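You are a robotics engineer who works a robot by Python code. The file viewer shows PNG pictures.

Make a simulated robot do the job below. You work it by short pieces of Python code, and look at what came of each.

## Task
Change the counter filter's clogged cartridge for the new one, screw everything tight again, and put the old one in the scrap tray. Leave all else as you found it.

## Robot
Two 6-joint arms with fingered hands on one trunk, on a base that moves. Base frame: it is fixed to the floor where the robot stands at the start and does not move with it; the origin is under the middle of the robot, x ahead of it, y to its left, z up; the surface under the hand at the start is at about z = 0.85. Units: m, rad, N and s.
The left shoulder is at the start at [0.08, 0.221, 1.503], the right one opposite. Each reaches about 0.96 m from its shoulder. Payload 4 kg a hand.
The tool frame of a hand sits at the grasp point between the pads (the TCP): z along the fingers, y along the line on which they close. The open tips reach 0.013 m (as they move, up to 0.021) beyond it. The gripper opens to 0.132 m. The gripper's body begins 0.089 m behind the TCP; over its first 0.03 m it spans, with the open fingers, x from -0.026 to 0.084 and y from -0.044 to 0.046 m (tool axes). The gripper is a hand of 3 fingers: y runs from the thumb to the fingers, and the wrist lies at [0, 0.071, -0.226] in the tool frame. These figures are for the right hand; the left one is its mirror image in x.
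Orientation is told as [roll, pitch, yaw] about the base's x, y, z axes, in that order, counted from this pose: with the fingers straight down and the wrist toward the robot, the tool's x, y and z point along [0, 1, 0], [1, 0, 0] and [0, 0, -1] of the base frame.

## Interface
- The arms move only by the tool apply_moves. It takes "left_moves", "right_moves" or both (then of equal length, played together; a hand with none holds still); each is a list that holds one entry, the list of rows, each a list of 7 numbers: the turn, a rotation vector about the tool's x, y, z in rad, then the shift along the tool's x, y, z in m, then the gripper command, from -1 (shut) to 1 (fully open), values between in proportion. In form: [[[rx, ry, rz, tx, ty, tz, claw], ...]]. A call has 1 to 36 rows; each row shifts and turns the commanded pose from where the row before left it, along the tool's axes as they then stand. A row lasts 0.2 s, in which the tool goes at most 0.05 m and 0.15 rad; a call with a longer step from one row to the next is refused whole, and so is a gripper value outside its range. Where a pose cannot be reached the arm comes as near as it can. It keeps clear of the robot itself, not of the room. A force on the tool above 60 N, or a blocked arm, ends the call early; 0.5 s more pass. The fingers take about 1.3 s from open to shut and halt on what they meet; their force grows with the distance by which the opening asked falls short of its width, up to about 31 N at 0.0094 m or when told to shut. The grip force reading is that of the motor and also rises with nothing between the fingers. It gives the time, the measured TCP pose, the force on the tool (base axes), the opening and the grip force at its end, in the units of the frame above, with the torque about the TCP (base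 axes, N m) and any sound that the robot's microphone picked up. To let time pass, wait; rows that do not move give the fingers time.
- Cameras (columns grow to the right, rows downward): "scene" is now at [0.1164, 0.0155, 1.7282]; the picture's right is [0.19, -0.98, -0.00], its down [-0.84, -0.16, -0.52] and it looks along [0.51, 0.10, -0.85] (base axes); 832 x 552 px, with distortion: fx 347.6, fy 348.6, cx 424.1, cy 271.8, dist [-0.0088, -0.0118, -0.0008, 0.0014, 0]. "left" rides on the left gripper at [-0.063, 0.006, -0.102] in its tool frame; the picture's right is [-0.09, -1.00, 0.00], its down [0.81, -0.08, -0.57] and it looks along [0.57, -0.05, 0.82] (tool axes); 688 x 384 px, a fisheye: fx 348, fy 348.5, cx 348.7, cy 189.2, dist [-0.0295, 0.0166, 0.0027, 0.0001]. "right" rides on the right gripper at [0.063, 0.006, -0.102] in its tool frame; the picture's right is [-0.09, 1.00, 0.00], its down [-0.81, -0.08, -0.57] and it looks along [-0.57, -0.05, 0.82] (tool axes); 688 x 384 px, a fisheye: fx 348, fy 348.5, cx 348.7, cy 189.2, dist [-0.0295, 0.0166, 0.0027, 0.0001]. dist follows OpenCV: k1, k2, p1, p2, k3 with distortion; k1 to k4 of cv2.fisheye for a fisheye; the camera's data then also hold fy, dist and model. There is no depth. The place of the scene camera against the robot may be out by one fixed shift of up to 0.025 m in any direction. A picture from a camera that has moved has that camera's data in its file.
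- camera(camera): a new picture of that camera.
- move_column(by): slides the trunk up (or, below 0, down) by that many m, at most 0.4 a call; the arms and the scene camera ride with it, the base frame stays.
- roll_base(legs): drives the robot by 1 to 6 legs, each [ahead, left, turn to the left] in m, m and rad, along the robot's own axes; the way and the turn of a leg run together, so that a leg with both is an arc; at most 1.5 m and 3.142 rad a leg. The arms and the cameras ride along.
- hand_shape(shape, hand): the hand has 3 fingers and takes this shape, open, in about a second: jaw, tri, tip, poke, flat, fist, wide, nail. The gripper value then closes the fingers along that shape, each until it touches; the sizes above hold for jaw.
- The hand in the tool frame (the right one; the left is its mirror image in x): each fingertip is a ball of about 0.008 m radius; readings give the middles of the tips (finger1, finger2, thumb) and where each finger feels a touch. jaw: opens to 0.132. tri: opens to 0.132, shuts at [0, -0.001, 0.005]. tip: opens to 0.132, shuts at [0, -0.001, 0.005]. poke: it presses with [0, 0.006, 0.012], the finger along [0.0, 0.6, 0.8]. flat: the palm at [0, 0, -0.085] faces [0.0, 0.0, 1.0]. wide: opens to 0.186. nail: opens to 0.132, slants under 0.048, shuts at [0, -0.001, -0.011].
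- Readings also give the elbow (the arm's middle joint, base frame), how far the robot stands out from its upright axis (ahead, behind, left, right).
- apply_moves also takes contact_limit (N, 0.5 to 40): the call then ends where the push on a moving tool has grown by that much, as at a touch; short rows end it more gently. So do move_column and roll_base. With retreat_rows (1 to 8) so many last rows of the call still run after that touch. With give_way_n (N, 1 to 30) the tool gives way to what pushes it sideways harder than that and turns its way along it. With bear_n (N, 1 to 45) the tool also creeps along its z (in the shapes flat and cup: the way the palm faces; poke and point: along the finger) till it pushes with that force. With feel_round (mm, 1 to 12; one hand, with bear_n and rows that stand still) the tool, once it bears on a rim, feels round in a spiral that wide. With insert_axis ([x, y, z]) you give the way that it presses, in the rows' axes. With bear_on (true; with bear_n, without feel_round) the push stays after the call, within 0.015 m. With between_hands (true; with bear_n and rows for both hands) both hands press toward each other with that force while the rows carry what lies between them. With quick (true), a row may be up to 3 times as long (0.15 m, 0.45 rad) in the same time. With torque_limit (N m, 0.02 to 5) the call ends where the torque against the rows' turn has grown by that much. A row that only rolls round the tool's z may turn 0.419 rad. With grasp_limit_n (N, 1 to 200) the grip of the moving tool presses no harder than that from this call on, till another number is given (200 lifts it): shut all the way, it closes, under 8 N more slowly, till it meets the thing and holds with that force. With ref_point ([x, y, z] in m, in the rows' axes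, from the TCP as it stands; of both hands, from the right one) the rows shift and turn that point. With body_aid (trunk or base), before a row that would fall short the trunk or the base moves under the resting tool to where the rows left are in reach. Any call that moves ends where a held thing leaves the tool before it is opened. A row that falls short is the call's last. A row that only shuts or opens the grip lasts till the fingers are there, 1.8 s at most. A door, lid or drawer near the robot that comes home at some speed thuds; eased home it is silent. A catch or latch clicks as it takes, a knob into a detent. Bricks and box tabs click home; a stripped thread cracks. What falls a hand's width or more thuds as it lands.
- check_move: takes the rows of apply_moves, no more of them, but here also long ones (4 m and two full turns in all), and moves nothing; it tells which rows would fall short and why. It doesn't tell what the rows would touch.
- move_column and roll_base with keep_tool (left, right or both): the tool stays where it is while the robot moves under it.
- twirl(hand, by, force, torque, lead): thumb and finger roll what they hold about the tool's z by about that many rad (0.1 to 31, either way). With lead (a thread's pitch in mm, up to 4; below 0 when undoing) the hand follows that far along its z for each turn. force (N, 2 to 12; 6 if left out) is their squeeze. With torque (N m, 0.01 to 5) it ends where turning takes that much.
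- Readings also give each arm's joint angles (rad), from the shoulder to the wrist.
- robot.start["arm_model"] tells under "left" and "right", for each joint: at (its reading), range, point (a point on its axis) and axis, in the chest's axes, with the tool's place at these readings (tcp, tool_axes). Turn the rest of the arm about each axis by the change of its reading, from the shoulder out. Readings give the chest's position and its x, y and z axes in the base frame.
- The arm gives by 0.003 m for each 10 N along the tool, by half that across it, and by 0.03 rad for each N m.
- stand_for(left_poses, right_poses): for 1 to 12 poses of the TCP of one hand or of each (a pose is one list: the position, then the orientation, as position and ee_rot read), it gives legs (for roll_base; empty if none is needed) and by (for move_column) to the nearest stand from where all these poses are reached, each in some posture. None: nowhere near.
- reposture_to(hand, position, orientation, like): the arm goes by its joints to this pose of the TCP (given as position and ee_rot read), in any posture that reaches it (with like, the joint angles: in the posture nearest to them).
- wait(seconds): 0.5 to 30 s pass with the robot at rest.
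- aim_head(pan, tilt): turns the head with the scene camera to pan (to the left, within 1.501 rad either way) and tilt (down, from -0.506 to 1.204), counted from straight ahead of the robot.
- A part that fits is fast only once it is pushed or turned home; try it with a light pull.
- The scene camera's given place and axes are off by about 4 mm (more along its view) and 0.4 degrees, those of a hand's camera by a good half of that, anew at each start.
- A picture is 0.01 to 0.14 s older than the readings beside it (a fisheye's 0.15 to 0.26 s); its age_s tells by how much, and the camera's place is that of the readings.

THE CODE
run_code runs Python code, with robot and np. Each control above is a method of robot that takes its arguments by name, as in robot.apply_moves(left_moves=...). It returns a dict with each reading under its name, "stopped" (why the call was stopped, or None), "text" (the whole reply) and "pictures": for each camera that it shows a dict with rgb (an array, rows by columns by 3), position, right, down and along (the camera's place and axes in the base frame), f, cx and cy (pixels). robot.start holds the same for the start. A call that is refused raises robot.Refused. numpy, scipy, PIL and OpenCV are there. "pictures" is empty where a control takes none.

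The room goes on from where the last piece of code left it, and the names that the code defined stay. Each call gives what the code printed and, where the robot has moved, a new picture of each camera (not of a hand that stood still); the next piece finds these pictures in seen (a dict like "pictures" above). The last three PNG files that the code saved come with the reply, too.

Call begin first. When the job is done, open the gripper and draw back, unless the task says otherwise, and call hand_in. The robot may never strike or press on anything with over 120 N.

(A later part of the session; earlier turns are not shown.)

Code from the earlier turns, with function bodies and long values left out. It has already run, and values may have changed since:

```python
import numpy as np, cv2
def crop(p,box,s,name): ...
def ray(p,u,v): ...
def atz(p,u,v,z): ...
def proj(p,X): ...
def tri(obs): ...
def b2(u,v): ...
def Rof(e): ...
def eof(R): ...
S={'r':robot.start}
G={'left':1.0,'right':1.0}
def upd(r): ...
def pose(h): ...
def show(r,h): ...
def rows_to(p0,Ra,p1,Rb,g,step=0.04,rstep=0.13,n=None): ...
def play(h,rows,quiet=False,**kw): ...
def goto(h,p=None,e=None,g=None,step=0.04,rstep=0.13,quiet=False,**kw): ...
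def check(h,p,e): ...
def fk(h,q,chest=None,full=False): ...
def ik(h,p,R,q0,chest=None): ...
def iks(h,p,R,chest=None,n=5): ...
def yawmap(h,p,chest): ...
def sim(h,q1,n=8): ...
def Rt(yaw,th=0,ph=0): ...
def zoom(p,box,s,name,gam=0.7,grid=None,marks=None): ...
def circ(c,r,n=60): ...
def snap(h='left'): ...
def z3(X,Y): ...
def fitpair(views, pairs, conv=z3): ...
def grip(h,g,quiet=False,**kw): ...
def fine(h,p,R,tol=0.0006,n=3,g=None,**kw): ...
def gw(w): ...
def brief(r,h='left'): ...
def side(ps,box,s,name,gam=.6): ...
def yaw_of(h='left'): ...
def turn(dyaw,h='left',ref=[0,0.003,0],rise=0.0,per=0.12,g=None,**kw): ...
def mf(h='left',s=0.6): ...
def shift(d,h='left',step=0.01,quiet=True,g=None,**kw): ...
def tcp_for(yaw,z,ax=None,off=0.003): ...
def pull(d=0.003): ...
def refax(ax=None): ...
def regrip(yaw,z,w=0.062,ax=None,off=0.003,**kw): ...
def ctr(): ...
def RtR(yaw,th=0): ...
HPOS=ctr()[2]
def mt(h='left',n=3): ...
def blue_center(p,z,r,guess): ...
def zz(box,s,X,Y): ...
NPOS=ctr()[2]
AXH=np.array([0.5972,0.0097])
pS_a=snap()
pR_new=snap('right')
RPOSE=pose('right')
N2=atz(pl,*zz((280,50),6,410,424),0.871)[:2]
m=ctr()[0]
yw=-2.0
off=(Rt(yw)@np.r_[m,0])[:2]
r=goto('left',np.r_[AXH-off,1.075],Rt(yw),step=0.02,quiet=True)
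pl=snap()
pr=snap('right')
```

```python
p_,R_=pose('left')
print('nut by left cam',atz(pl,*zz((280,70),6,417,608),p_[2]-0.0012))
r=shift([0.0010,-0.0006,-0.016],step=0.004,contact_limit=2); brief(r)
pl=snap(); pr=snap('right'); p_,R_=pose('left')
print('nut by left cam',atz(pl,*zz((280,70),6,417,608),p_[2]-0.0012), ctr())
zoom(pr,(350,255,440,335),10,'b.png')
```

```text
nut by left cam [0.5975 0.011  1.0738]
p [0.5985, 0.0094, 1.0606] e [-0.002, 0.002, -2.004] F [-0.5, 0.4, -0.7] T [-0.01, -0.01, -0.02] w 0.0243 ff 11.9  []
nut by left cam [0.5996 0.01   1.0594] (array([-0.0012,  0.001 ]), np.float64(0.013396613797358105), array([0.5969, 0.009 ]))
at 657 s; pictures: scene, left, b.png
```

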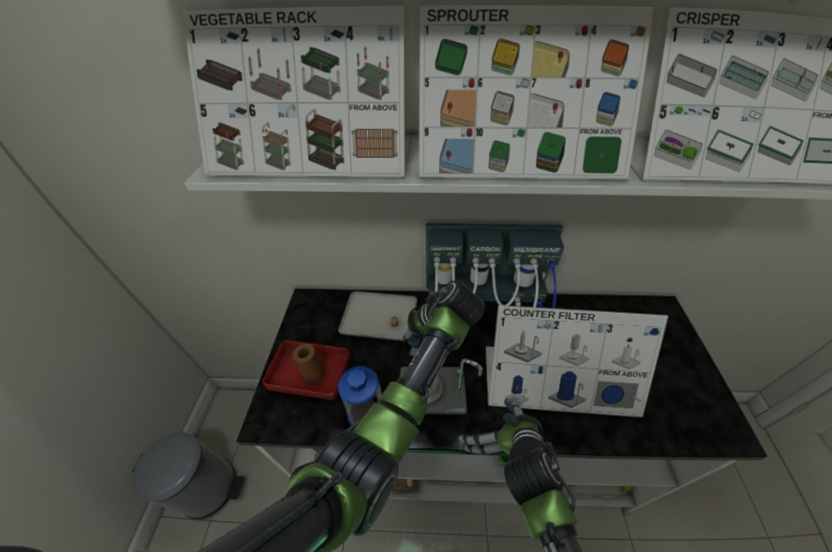

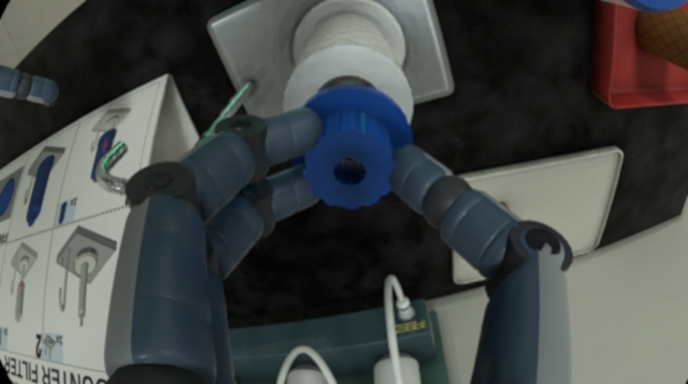

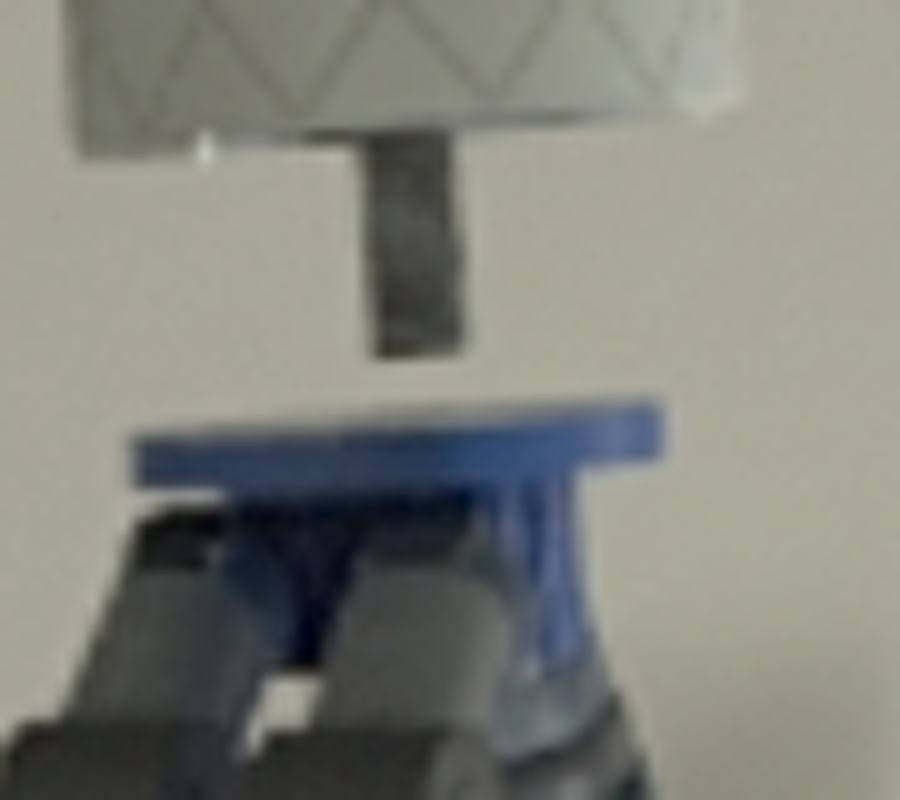

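```python
def nutoff(pr):
    a=pr['rgb'].astype(float)
    # blue flange and dark stud
    sub=a[284:312,350:440]; blue=(sub[...,2]-sub[...,0])
    return
r=shift([-0.0022,0.0005,-0.002],step=0.002,contact_limit=2); brief(r)
pl=snap(); pr=snap('right'); p_,R_=pose('left')
print('nut by left cam',atz(pl,*zz((280,70),6,417,608),p_[2]-0.0008), ctr())
zoom(pr,(350,255,440,335),10,'b.png')
```

```text
p [0.5995, 0.0092, 1.058] e [0.0, 0.002, -2.004] F [0.9, 0.6, -0.8] T [0.01, 0.0, 0.01] w 0.0243 ff 11.9  []
nut by left cam [0.5997 0.0105 1.0572] (array([-0.0012,  0.001 ]), np.float64(0.013396613797358105), array([0.5979, 0.0088]))
at 659 s; pictures: scene, b.png
```

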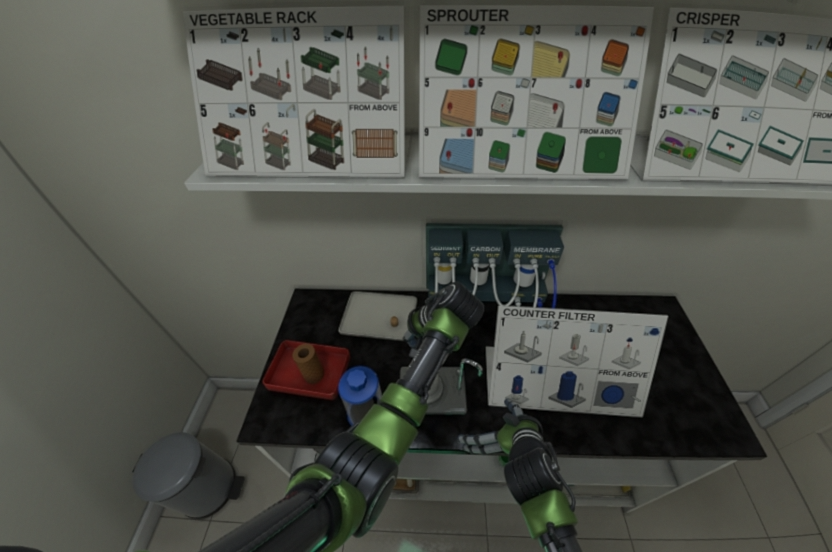

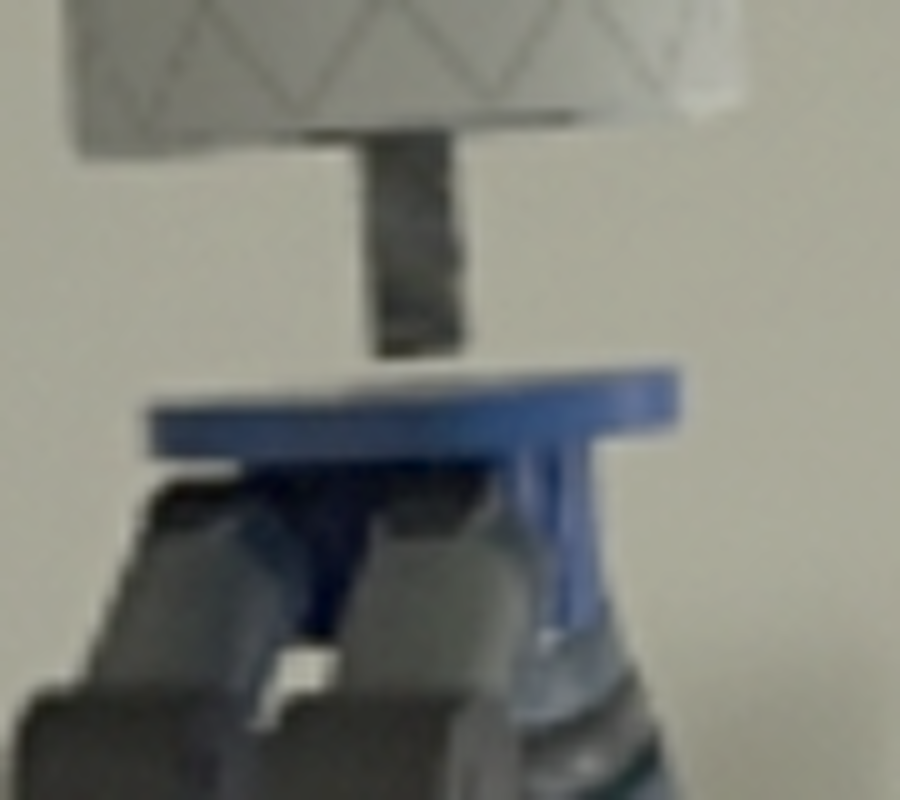

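```python
r=shift([-0.0005,0.0004,0]); 
r=shift([0,0,-0.018],step=0.001,contact_limit=2); brief(r); print(mf())
pr=snap('right'); zoom(pr,(350,255,440,335),10,'b.png')
```

```text
position [0.5969, 0.0104, 1.0423] | ee_rot [0.0, 0.002, -2.004] | force [1.1, -1.0, 0.4] | wrist_torque [-0.02, 0.0, -0.05] | width 0.0244 | finger_force 11.1 | touch [[-0.0078, 0.0152, 0.0047], [0.0077, 0.0139, 0.0052], [-0.0001, -0.0141, 0.0032]] | joint angles [-0.518, 0.506, 0.0, 1.169, -0.703, -1.702, -1.578] | stopped: stopped in row 18 (left hand): the force on the tool changed by as much as was asked; the commanded pose now lies on the row's line, as far along as the tool got
   > left joints allow a turn about the tool's z of: [1.396, -0.698]
   > stopped in row 18 (left hand): the force on the tool changed by as much as was asked; the commanded pose now lies on the row's line, as far along as the tool got
p [0.5969, 0.0104, 1.0423] e [0.0, 0.002, -2.004] F [1.1, -1.0, 0.4] T [-0.02, 0.0, -0.05] w 0.0244 ff 11.1 stopped in row 18 (left hand): the force on the tool changed by as much as was asked; the commanded pose now lies on the row's line, as far along as the tool got []
[ 0.17 -0.85 -0.83]
at 665 s; pictures: scene, left, b.png
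```

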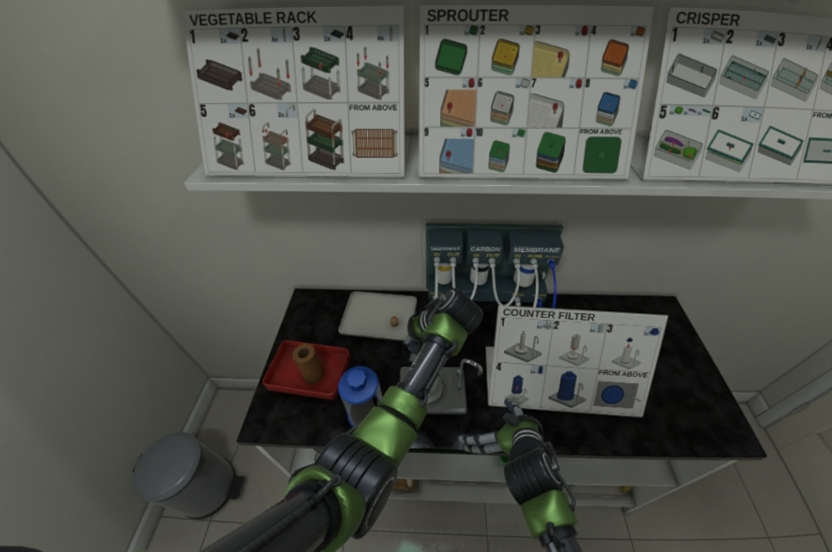

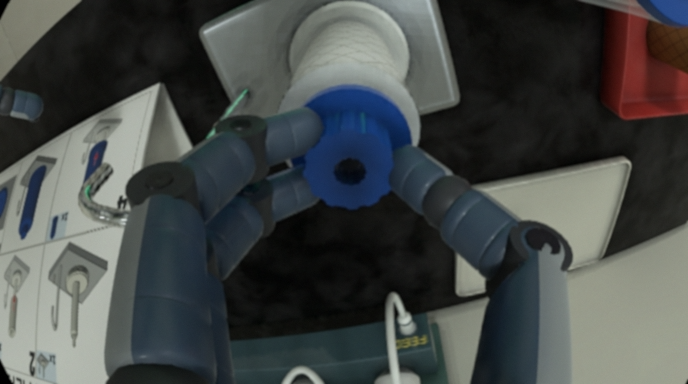

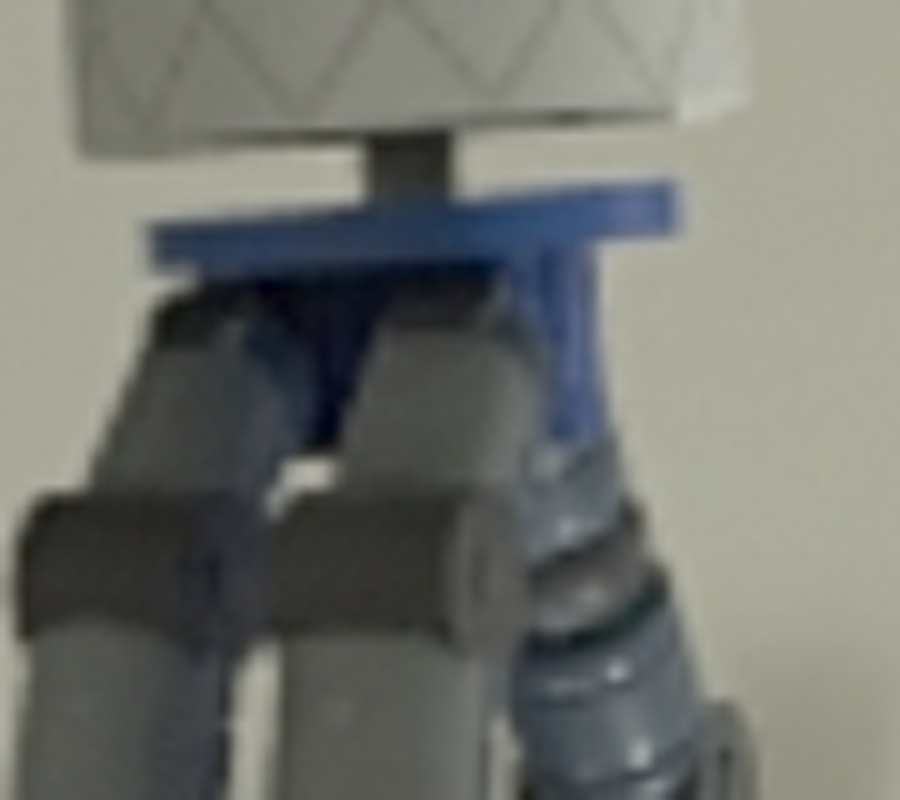

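```python
m=ctr()[0]; ref=[float(m[0]),float(m[1]),0]
r=play('left',[[0,0,0,0,0,0,-1]]*4,quiet=True,bear_n=2.5); brief(r)
y0=yaw_of()
r=turn(-3.2-y0,ref=ref,per=0.08,bear_n=2.5,torque_limit=0.2); brief(r)
tn=y0-yaw_of(); print(tn)
pull(0.004)
pr=snap('right'); zoom(pr,(350,255,440,335),10,'b.png')
```

```text
p [0.597, 0.0104, 1.0419] e [0.0, 0.002, -2.004] F [-0.6, -1.1, 3.9] T [-0.05, 0.02, 0.0] w 0.0244 ff 12.1  []
p [0.5968, 0.0096, 1.0408] e [-0.002, -0.005, 3.083] F [1.6, -0.5, 1.6] T [0.0, -0.03, 0.04] w 0.0244 ff 12.0  []
1.196185307179586
  pull: F [ 2.62 -0.7   2.05] -> [ 3.41  0.27 -5.38] dz 0.0011
at 673 s; pictures: scene, left, b.png
```

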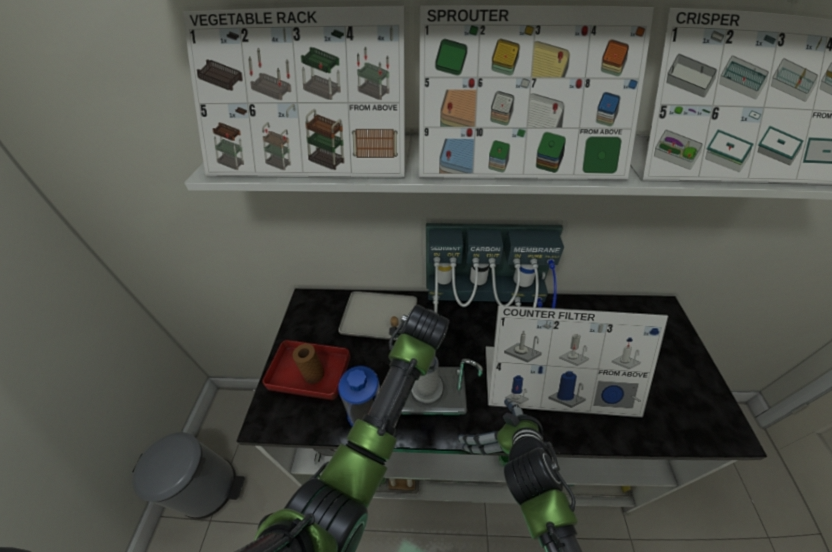

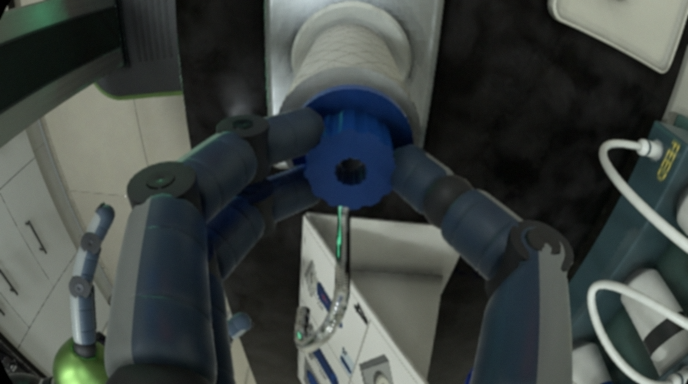

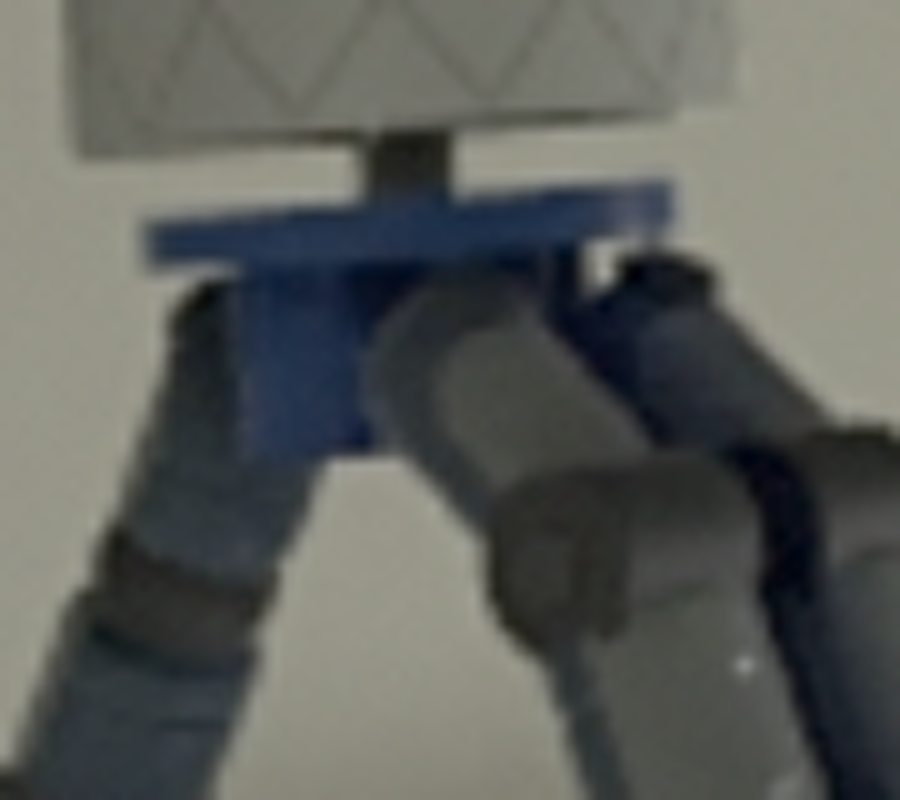

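```python
grip('left',gw(0.044),quiet=True)
r=turn(-1.85-yaw_of(),ref=ref,rise=0.0015); brief(r)
r=upd(robot.twirl(hand='left',by=20.0,force=6,lead=1.5,torque=0.1)); show(r,'left')
pr=snap('right'); zoom(pr,(350,255,440,335),10,'b.png')
```

```text
p [0.5981, 0.01, 1.0412] e [0.002, 0.003, -1.849] F [0.3, 0.1, 0.4] T [-0.02, -0.03, -0.02] w 0.0449 ff 0.1  []
position [0.5967, 0.0109, 1.0384] | ee_rot [-0.012, 0.005, -3.06] | force [-0.3, -0.5, 0.0] | mean force [-0.28, -0.2, -0.24] | wrist_torque [0.03, 0.02, -0.04] | width 0.0339 | finger_force 0.0 | joint angles [-0.463, 0.319, 0.0, 1.452, -0.38, -1.169, -2.566] | stopped: None
   > fingers rolled: 9.599
   > strokes: 9
at 744 s; pictures: scene, left, b.png
```

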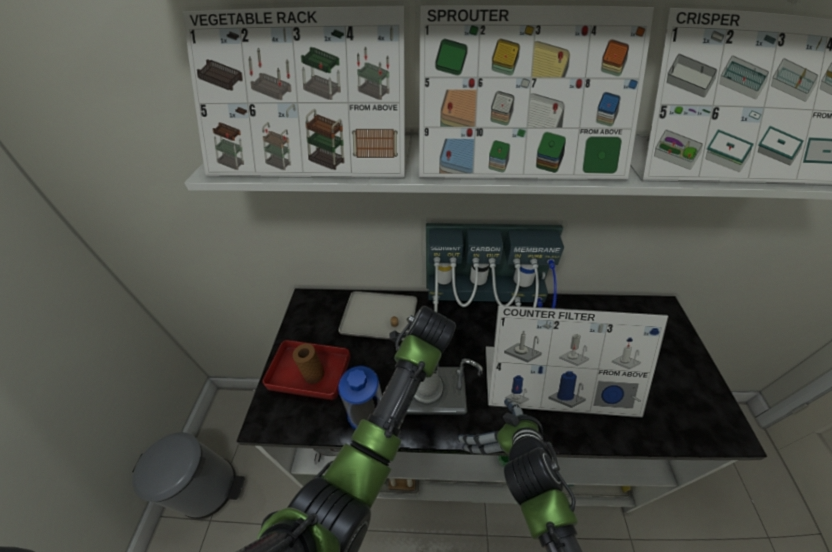

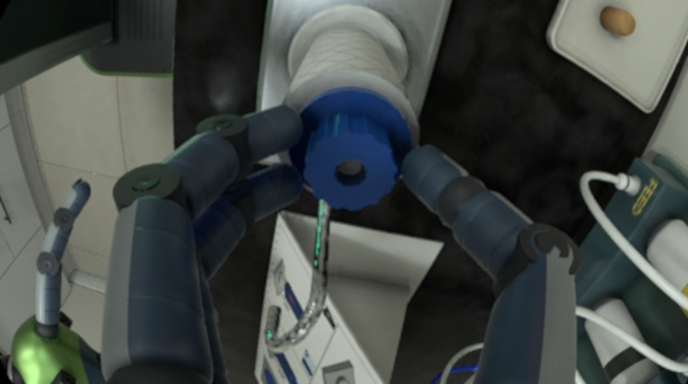

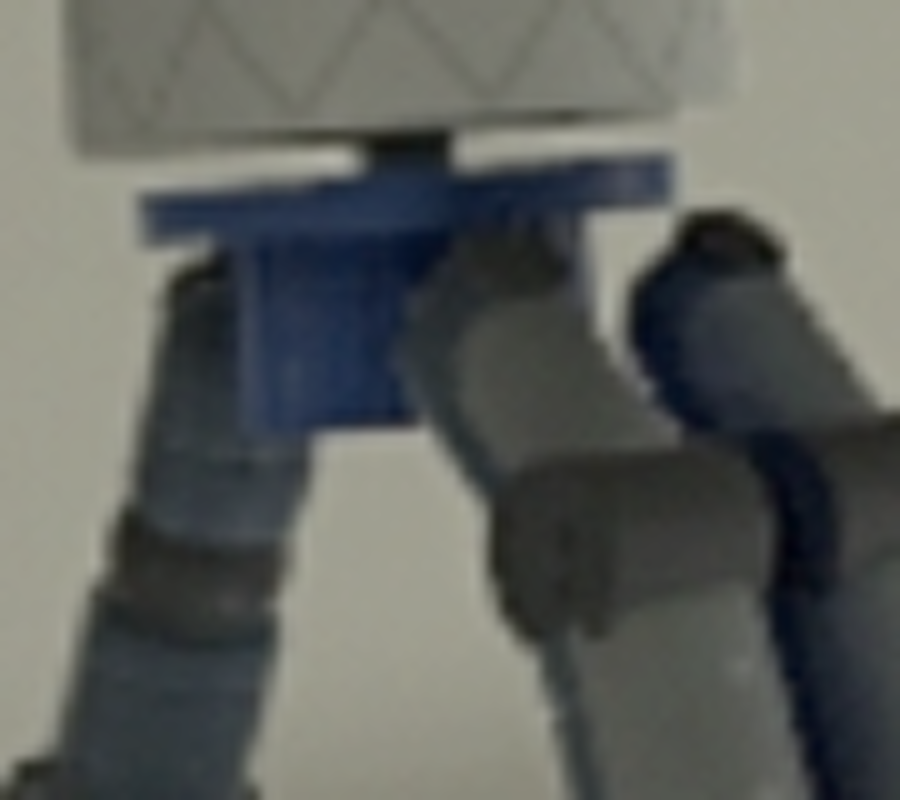

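```python
tn+=9.599
ref=[0,0.0015,0]
grip('left',gw(0.044),quiet=True)
r=turn(-1.85-yaw_of(),ref=ref,rise=0.0005); brief(r)
r=upd(robot.twirl(hand='left',by=9.6,force=6,lead=1.5,torque=0.1)); show(r,'left')
tn+=r.get('fingers rolled',0); print(tn)
pr=snap('right'); zoom(pr,(350,255,440,335),10,'b.png')
```

```text
p [0.5967, 0.0113, 1.0395] e [0.004, 0.013, -1.851] F [-0.8, 0.1, -0.2] T [0.02, 0.01, -0.02] w 0.0418 ff 0.1  []
position [0.5944, 0.0104, 1.0367] | ee_rot [-0.027, 0.01, -3.085] | force [0.6, -0.6, -0.7] | mean force [-0.07, -0.08, -0.12] | wrist_torque [0.01, -0.01, 0.01] | width 0.03 | finger_force 0.0 | joint angles [-0.468, 0.318, 0.0, 1.445, -0.38, -1.159, -2.588] | stopped: None
   > fingers rolled: 9.599
   > strokes: 9
20.394185307179587
at 814 s; pictures: scene, left, b.png
```

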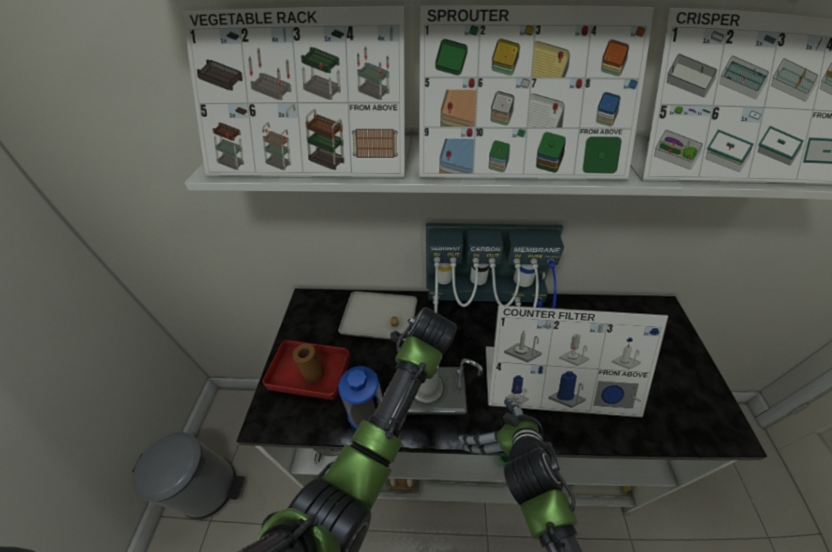

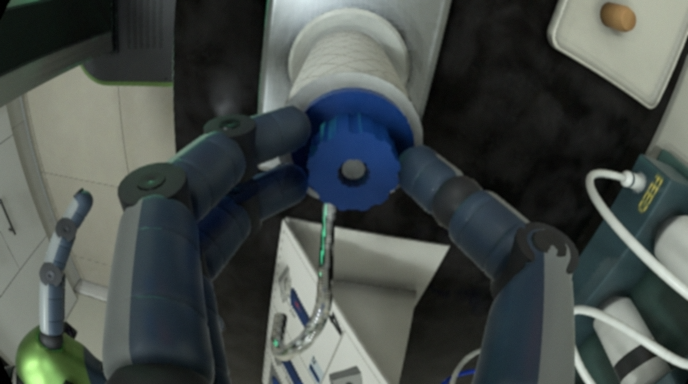

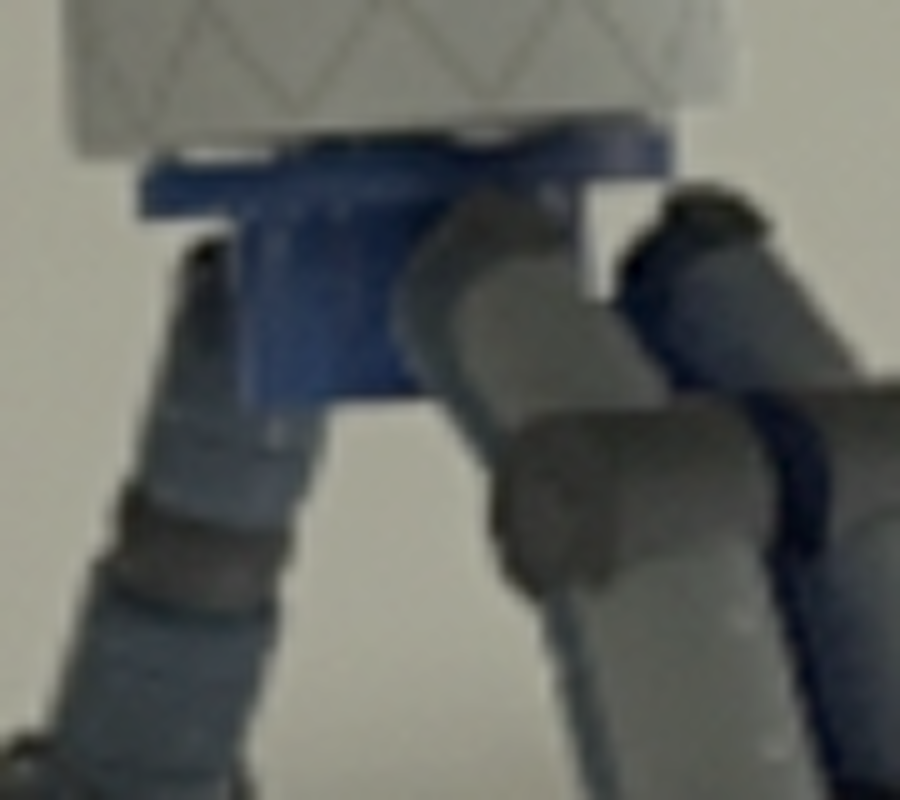

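```python
AXH=np.array([0.5968,0.0100])
def refc():
    m=ctr()[0]; return [float(m[0]),float(m[1]),0]
done=False
for k in range(6):
    r=regrip(-1.8,1.0362,w=0.044,off=0.002,grasp_limit_n=12); r=upd(robot.wait(seconds=0.8)); print('ctr',ctr(),r.get('left_touch'))
    ref=refc(); y0=yaw_of()
    for j in range(4):
        r=turn(-0.35,ref=ref,per=0.05,torque_limit=0.1); print('   ',round(tn+y0-yaw_of(),2),r['left_wrist_torque'],r['left_force'],r['stopped'])
        if r['stopped']: done=True; break
    tn+=y0-yaw_of()
    if done: break
print(tn,mt())
pr=snap('right'); zoom(pr,(350,255,440,335),10,'b.png')
```

```text
ctr (array([-0.0019,  0.0013]), np.float64(0.012783990768449157), array([0.5956, 0.0103])) [[-0.0091, 0.0138, 0.0054], [0.0088, 0.0126, 0.0044], [-0.0018, -0.0134, 0.0036]]
    20.74 [-0.02, 0.02, 0.04] [-0.2, -1.4, 0.4] None
    21.09 [-0.01, 0.03, 0.06] [-0.2, -2.2, -0.5] None
    21.44 [0.02, -0.01, 0.06] [-1.3, -2.2, -0.1] None
    21.79 [-0.03, -0.01, 0.01] [-2.5, -1.3, -0.2] None
ctr (array([-0.001 ,  0.0009]), np.float64(0.013148015997300935), array([0.5937, 0.0104])) [[-0.0073, 0.0163, 0.005], [0.0082, 0.0152, 0.0053], [-0.0009, -0.0132, 0.0026]]
    22.14 [-0.05, 0.03, 0.04] [-0.4, -0.4, -0.4] None
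    22.49 [0.0, -0.03, 0.03] [1.7, -1.0, -0.3] None
    22.83 [-0.01, 0.04, -0.01] [0.4, -1.6, -0.2] None
    23.19 [0.0, 0.02, 0.06] [1.4, -1.8, 0.4] None
ctr (array([0.001 , 0.0025]), np.float64(0.013605247541564922), array([0.5967, 0.0083])) [[-0.0084, 0.015, 0.0047], [0.0078, 0.0167, 0.0064], [0.0007, -0.0127, 0.0035]]
    23.54 [-0.05, 0.04, 0.02] [-4.1, 0.0, 1.0] None
    23.88 [-0.06, 0.04, 0.06] [-4.5, -1.3, 0.2] None
    24.23 [0.0, 0.07, 0.08] [-2.9, -1.6, -0.7] None
    24.58 [-0.02, 0.08, 0.04] [-5.2, -1.1, 0.2] None
ctr (array([-0.0019,  0.0015]), np.float64(0.013981044014754904), array([0.5969, 0.0105])) [[-0.009, 0.0161, 0.0055], [0.0087, 0.015, 0.0053], [-0.0009, -0.014, 0.0037]]
    24.93 [-0.07, 0.03, 0.04] [3.4, -1.3, 0.1] None
    25.28 [-0.05, 0.01, 0.04] [2.5, -0.8, 0.3] None
    25.63 [-0.01, 0.02, 0.02] [1.7, -4.4, -0.2] None
    25.98 [-0.04, 0.0, 0.07] [2.2, -5.2, 0.1] None
ctr (array([-0.0007,  0.0036]), np.float64(0.014267755872515595), array([0.5952, 0.0102])) [[-0.0097, 0.0149, 0.0056], [0.0097, 0.0157, 0.0053], [-0.0022, -0.0121, 0.0036]]
position [0.5978, 0.0128, 1.0368] | ee_rot [0.001, -0.002, -2.109] | force [-1.5, -0.6, 0.5] | wrist_torque [-0.03, -0.03, 0.08] | width 0.023 | finger_force 12.5 | touch [[-0.0095, 0.0175, 0.005], [0.0086, 0.0157, 0.0049], [-0.0014, -0.0121, 0.0035]] | joint angles [-0.511, 0.483, 0.0, 1.194, -0.696, -1.632, -1.662] | stopped: stopped in row 7 (left hand): the torque grew by the amount asked; the commanded pose is now the measured one
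   > left joints allow a turn about the tool's z of: [1.222, -0.873]
   > stopped in row 7 (left hand): the torque grew by the amount asked; the commanded pose is now the measured one
    26.28 [-0.03, -0.03, 0.08] [-1.5, -0.6, 0.5] stopped in row 7 (left hand): the torque grew by the amount asked; the commanded pose is now the measured one
26.283926535897933 [-0.0133  0.0033  0.06  ]
at 882 s; pictures: scene, left, b.png
```

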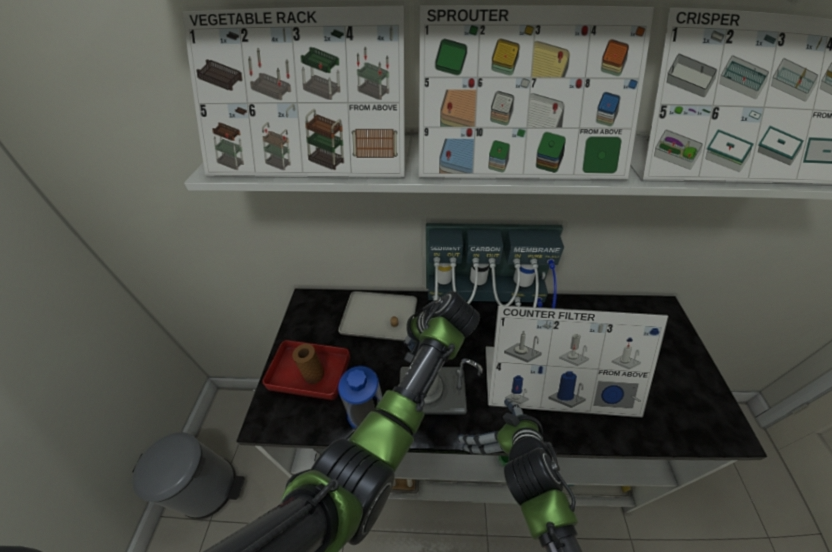

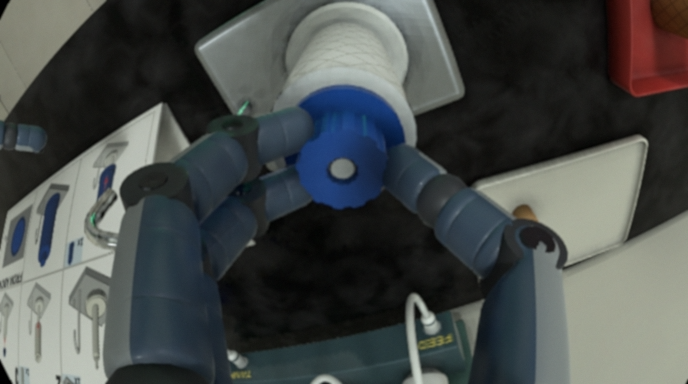

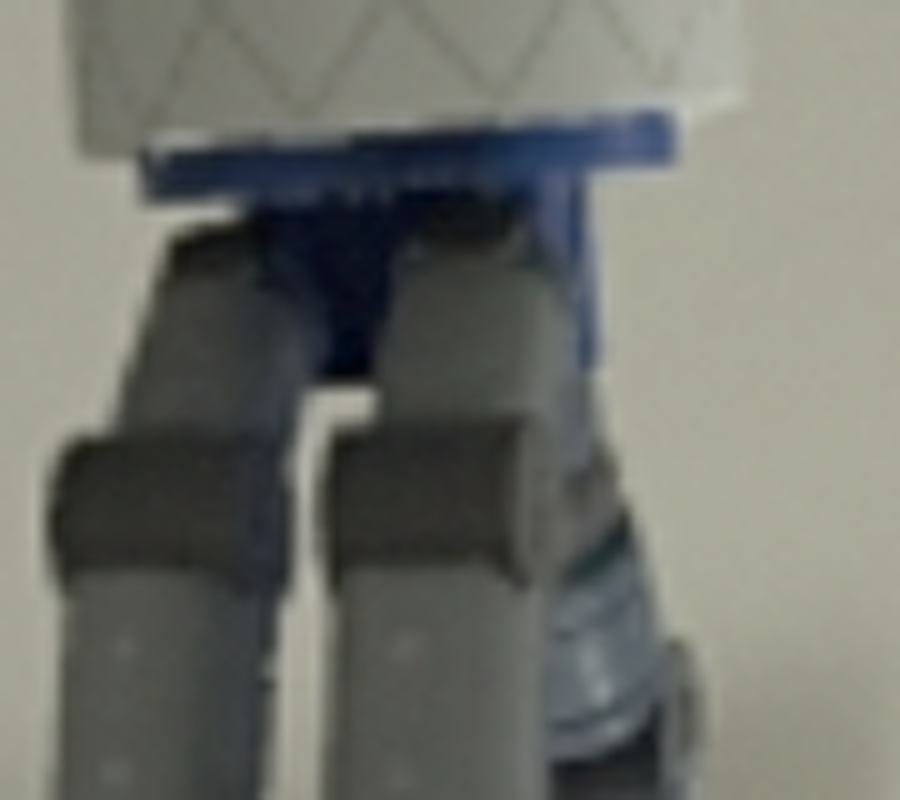

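```python
pa=snap(); y0=yaw_of(); ref=refc()
for j in range(8):
    r=turn(-0.025,ref=ref,per=0.0125); T=mt(n=3); print(round(y0-yaw_of(),3),T,S['r']['left_mean force'],[l for l in r['text'].split('\n') if 'sound' in l.lower() or 'crack' in l])
    if T[2]>0.16: break
pb=snap(); side([pa,pb],(270,90,420,230),4,'a.png')
```

```text
0.019 [0.0133 0.0067 0.09  ] [-0.1, 1.12, -0.09] []
0.045 [-0.01    0.0167  0.11  ] [-0.54, -0.91, -0.2] []
0.071 [-0.0033 -0.0033  0.1167] [-0.42, -1.22, -0.17] []
0.093 [ 0.     -0.0167  0.1533] [1.91, -1.63, -0.05] []
0.118 [-0.0033 -0.04    0.1267] [0.16, -1.57, -0.12] []
0.144 [ 0.01   -0.0067  0.1167] [0.07, -1.03, 0.08] []
0.167 [0.     0.0067 0.13  ] [0.36, 1.49, -0.27] []
0.192 [-0.0233 -0.02    0.13  ] [-0.6, -1.42, -0.26] []
at 900 s; pictures: scene, left, a.png
```

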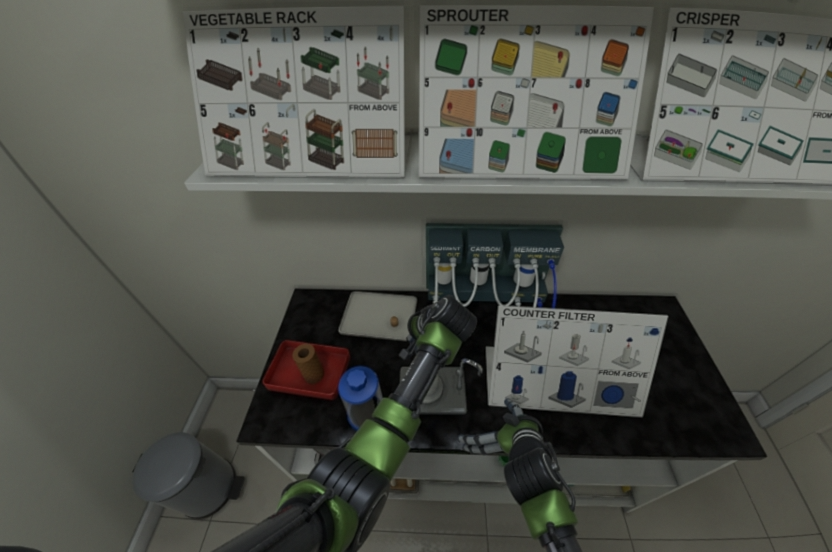

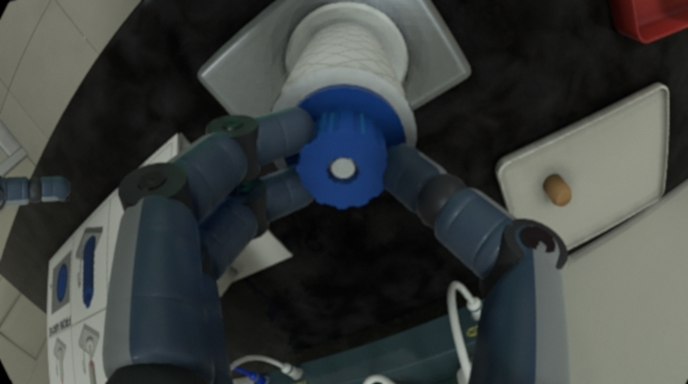

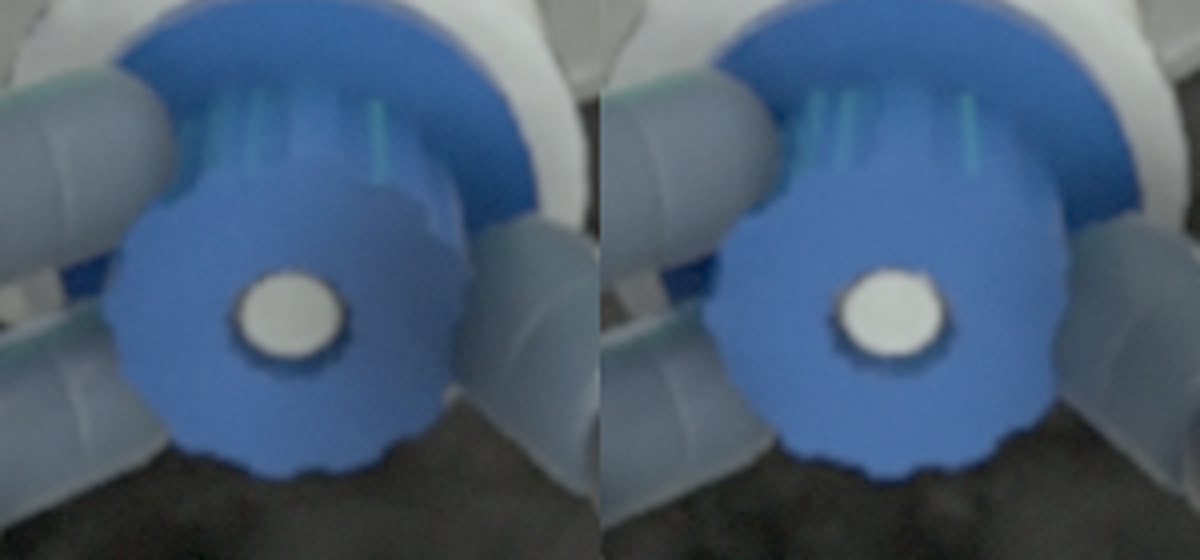

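```python
r=play('left',[[0,0,0,0,0,0,-1]]*3,quiet=True,grasp_limit_n=200); brief(r); print(ctr())
pa=snap(); y0=yaw_of(); ref=refc()
for d in [0.03,0.03,0.03,0.03,-0.03,-0.03,-0.03,-0.03,-0.03,-0.03,-0.03,-0.03]:
    r=turn(d,ref=ref,per=0.015); T0=r['left_wrist_torque']; T=mt(n=2); print(round(y0-yaw_of(),3),T0[2],T,S['r']['left_mean force'],[l for l in r['text'].split('\n') if 'sound' in l.lower() or 'crack' in l])
    if T[2]>0.19: break
pb=snap(); side([pa,pb],(270,90,420,230),4,'a.png')
```

```text
p [0.5986, 0.0126, 1.0355] e [-0.002, -0.004, -2.302] F [0.0, -0.8, 0.0] T [-0.07, 0.03, 0.08] w 0.0243 ff 30.8  []
(array([-0.0016,  0.0038]), np.float64(0.012409073498365768), array([0.5949, 0.0109]))
-0.018 0.01 [-0.045  0.005 -0.025] [0.15, -1.46, -0.27] []
-0.051 -0.11 [-0.075  0.02  -0.11 ] [2.09, -2.74, 0.16] []
-0.075 -0.12 [-0.03  0.01 -0.1 ] [3.17, -1.87, -0.08] []
-0.106 -0.1 [-0.05  -0.02  -0.105] [2.59, -1.55, 0.12] []
-0.086 0.01 [-0.055  0.    -0.025] [3.23, -2.17, 0.08] []
-0.057 0.07 [-0.045  0.005  0.1  ] [2.09, -0.75, -0.31] []
-0.025 0.17 [-0.04  -0.015  0.12 ] [2.78, -0.35, -0.27] []
0.001 0.15 [-0.03  -0.005  0.12 ] [-0.19, -0.85, -0.26] []
0.028 0.16 [-0.03  -0.005  0.135] [3.08, -1.98, 0.39] []
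0.063 0.17 [0.02  0.025 0.165] [-0.44, -1.52, 0.02] []
0.091 0.18 [-0.025  0.     0.175] [-0.48, -1.39, -0.02] []
0.122 0.21 [-0.025 -0.01   0.205] [-0.91, -1.07, 0.03] []
at 923 s; pictures: scene, left, a.png
```

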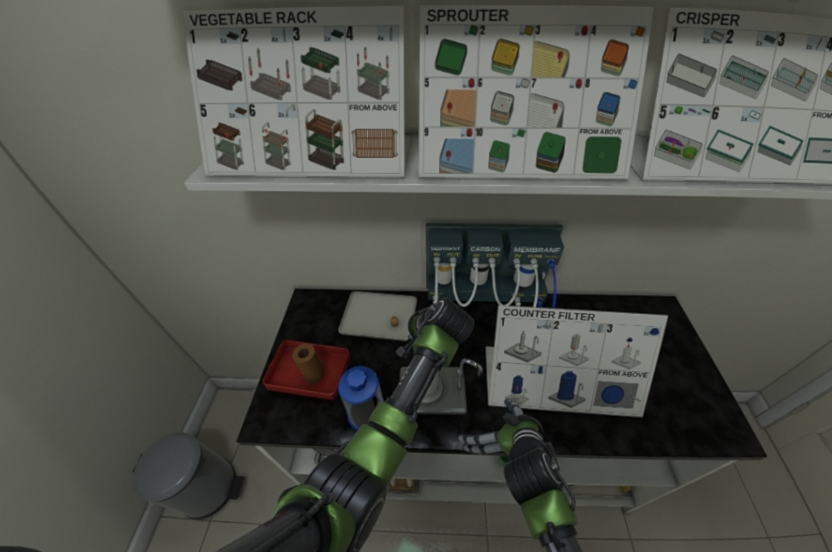

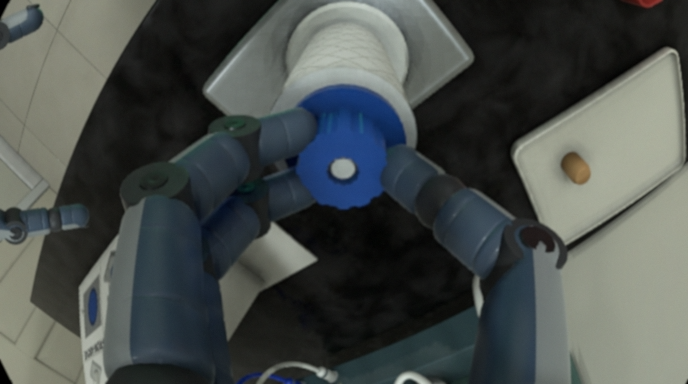

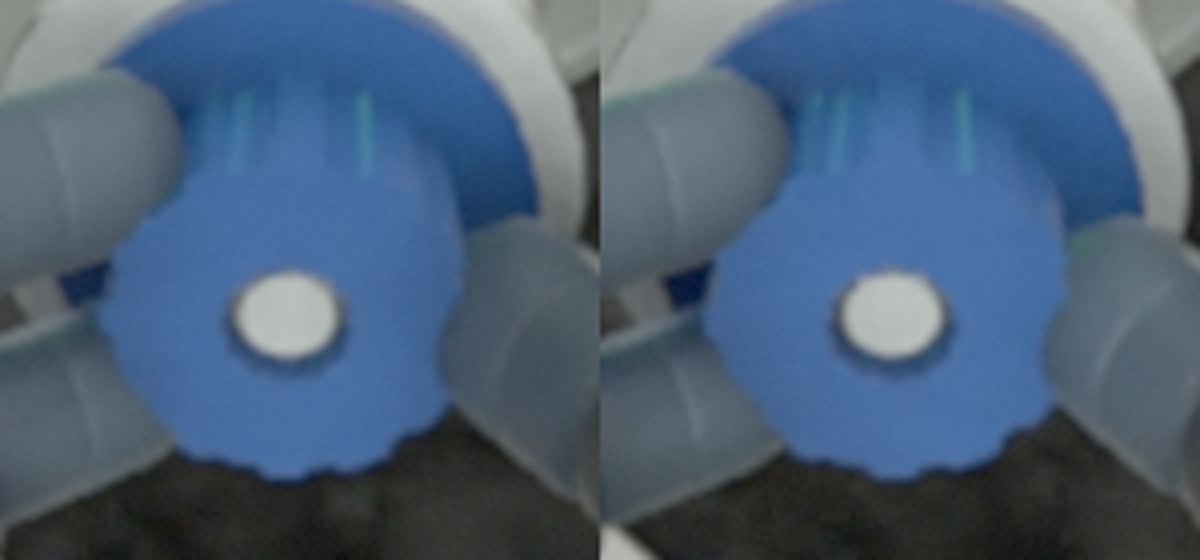

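```python
for d in [-0.03,-0.03,-0.03,-0.03]:
    r=turn(d,ref=ref,per=0.015); T0=r['left_wrist_torque']; T=mt(n=2); print(round(y0-yaw_of(),3),T0[2],T,[l for l in r['text'].split('\n') if not l.startswith(('left','right','clock','trunk','robot x','stands','chest','head'))])
    if T[2]>0.24: break
r=grip('left',gw(0.05),quiet=True)
r=shift([0,0,0.04],step=0.012); brief(r)
pS_b=snap(); pR_nut1=snap('right')
zoom(pS_b,(230,0,470,200),4,'a.png',marks=[circ([*AXH,1.0355],0.0155),circ([*AXH,0.888],0.044)])
zoom(pR_nut1,(240,20,490,330),3,'b.png')
print(atz(pS_b,345,120,1.0355))
```

```text
0.151 0.17 [-0.045 -0.015  0.185] []
0.179 0.2 [-0.025  0.     0.2  ] []
0.209 0.2 [-0.01   0.025  0.23 ] []
0.239 0.21 [ 0.02  -0.005  0.235] []
p [0.5972, 0.0114, 1.0756] e [-0.002, -0.005, -2.548] F [0.7, 0.7, 0.2] T [0.02, -0.03, -0.03] w 0.0511 ff 0.0  []
[0.5945 0.0117 1.0355]
at 934 s; pictures: scene, left, a.png, b.png
```

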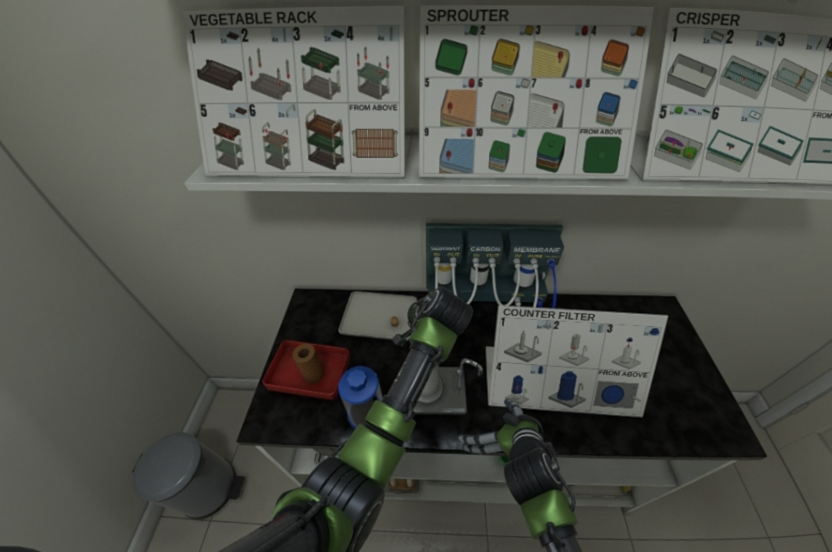

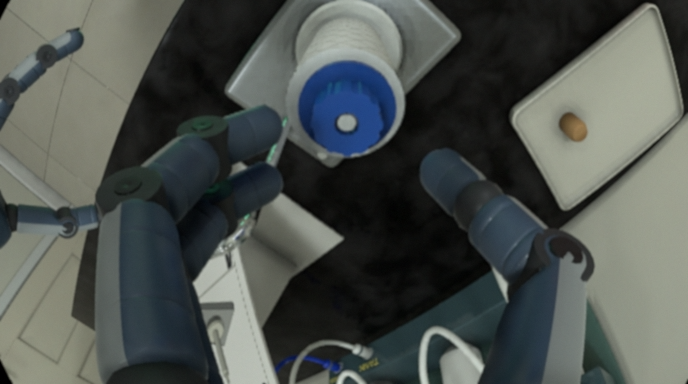

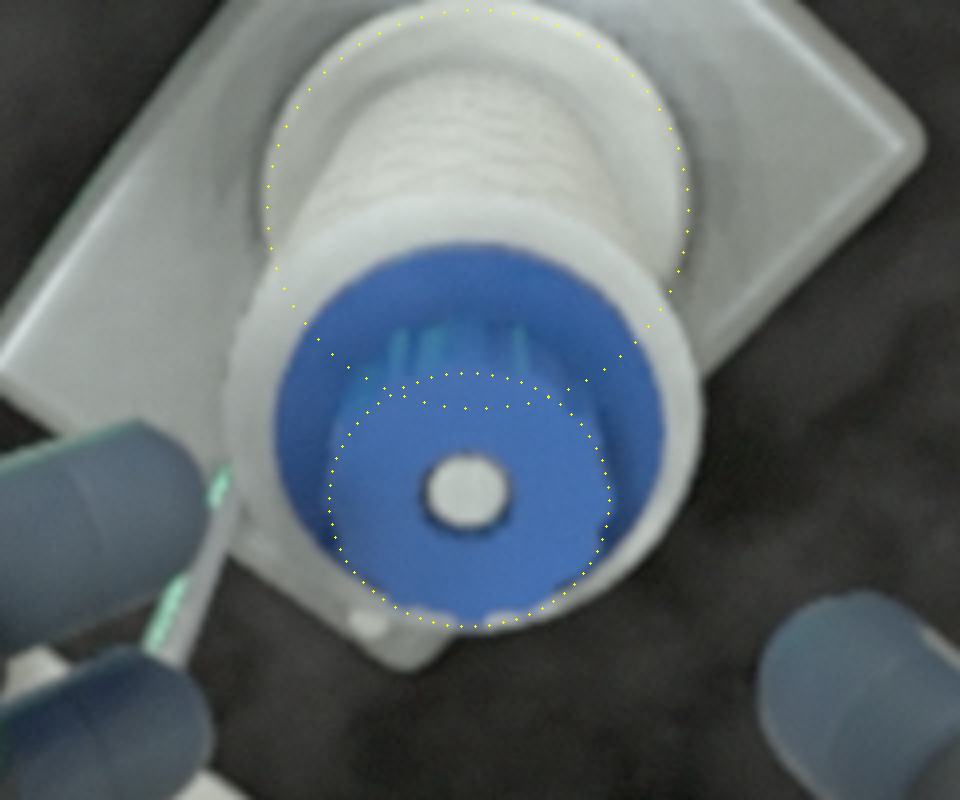

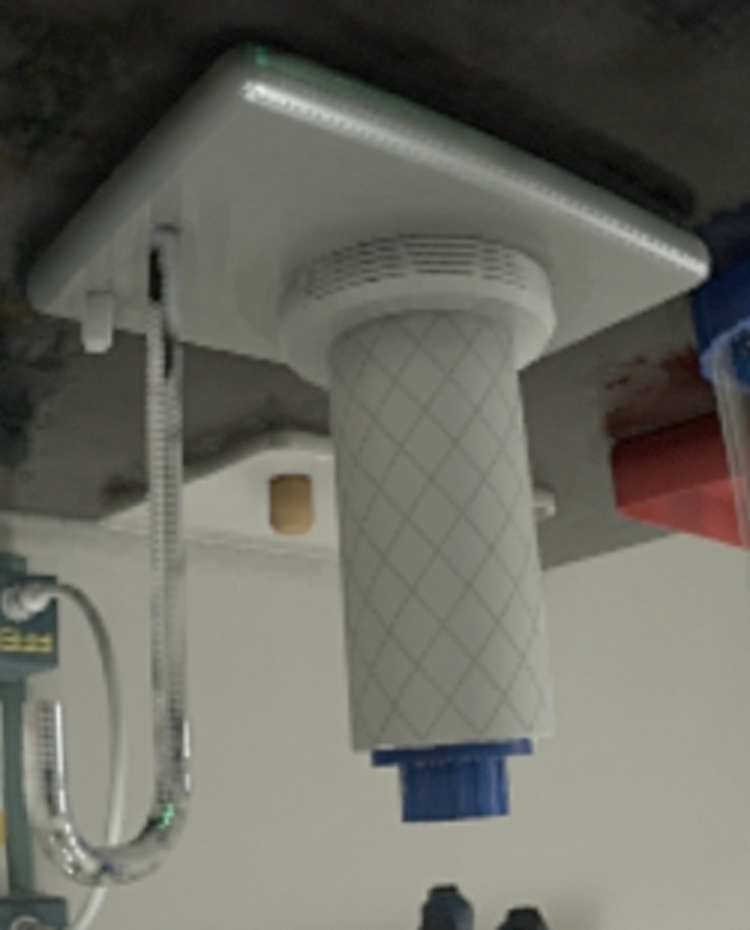

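```python
r=shift([0,0,0.05],step=0.02)
upd(robot.hand_shape(shape='jaw',hand='left')); G['left']=1.0
r=goto('left',tcp_for(-2.5,1.125,ax=HPOS),Rt(-2.5),g=gw(0.068),step=0.025,quiet=True)
r=goto('left',tcp_for(-2.5,1.10,ax=HPOS),Rt(-2.5),step=0.025,quiet=True); brief(r)
pl=snap()
zoom(pl,(230,0,470,220),4,'a.png',marks=[circ([*HPOS,1.068],0.0215),circ([*HPOS,1.037],0.048)])
```

```text
p [0.5332, 0.1804, 1.099] e [-0.003, 0.004, -2.502] F [0.0, -0.1, 0.5] T [-0.03, 0.0, 0.01] w 0.0672 ff 0.1  []
at 940 s; pictures: scene, left, a.png
```

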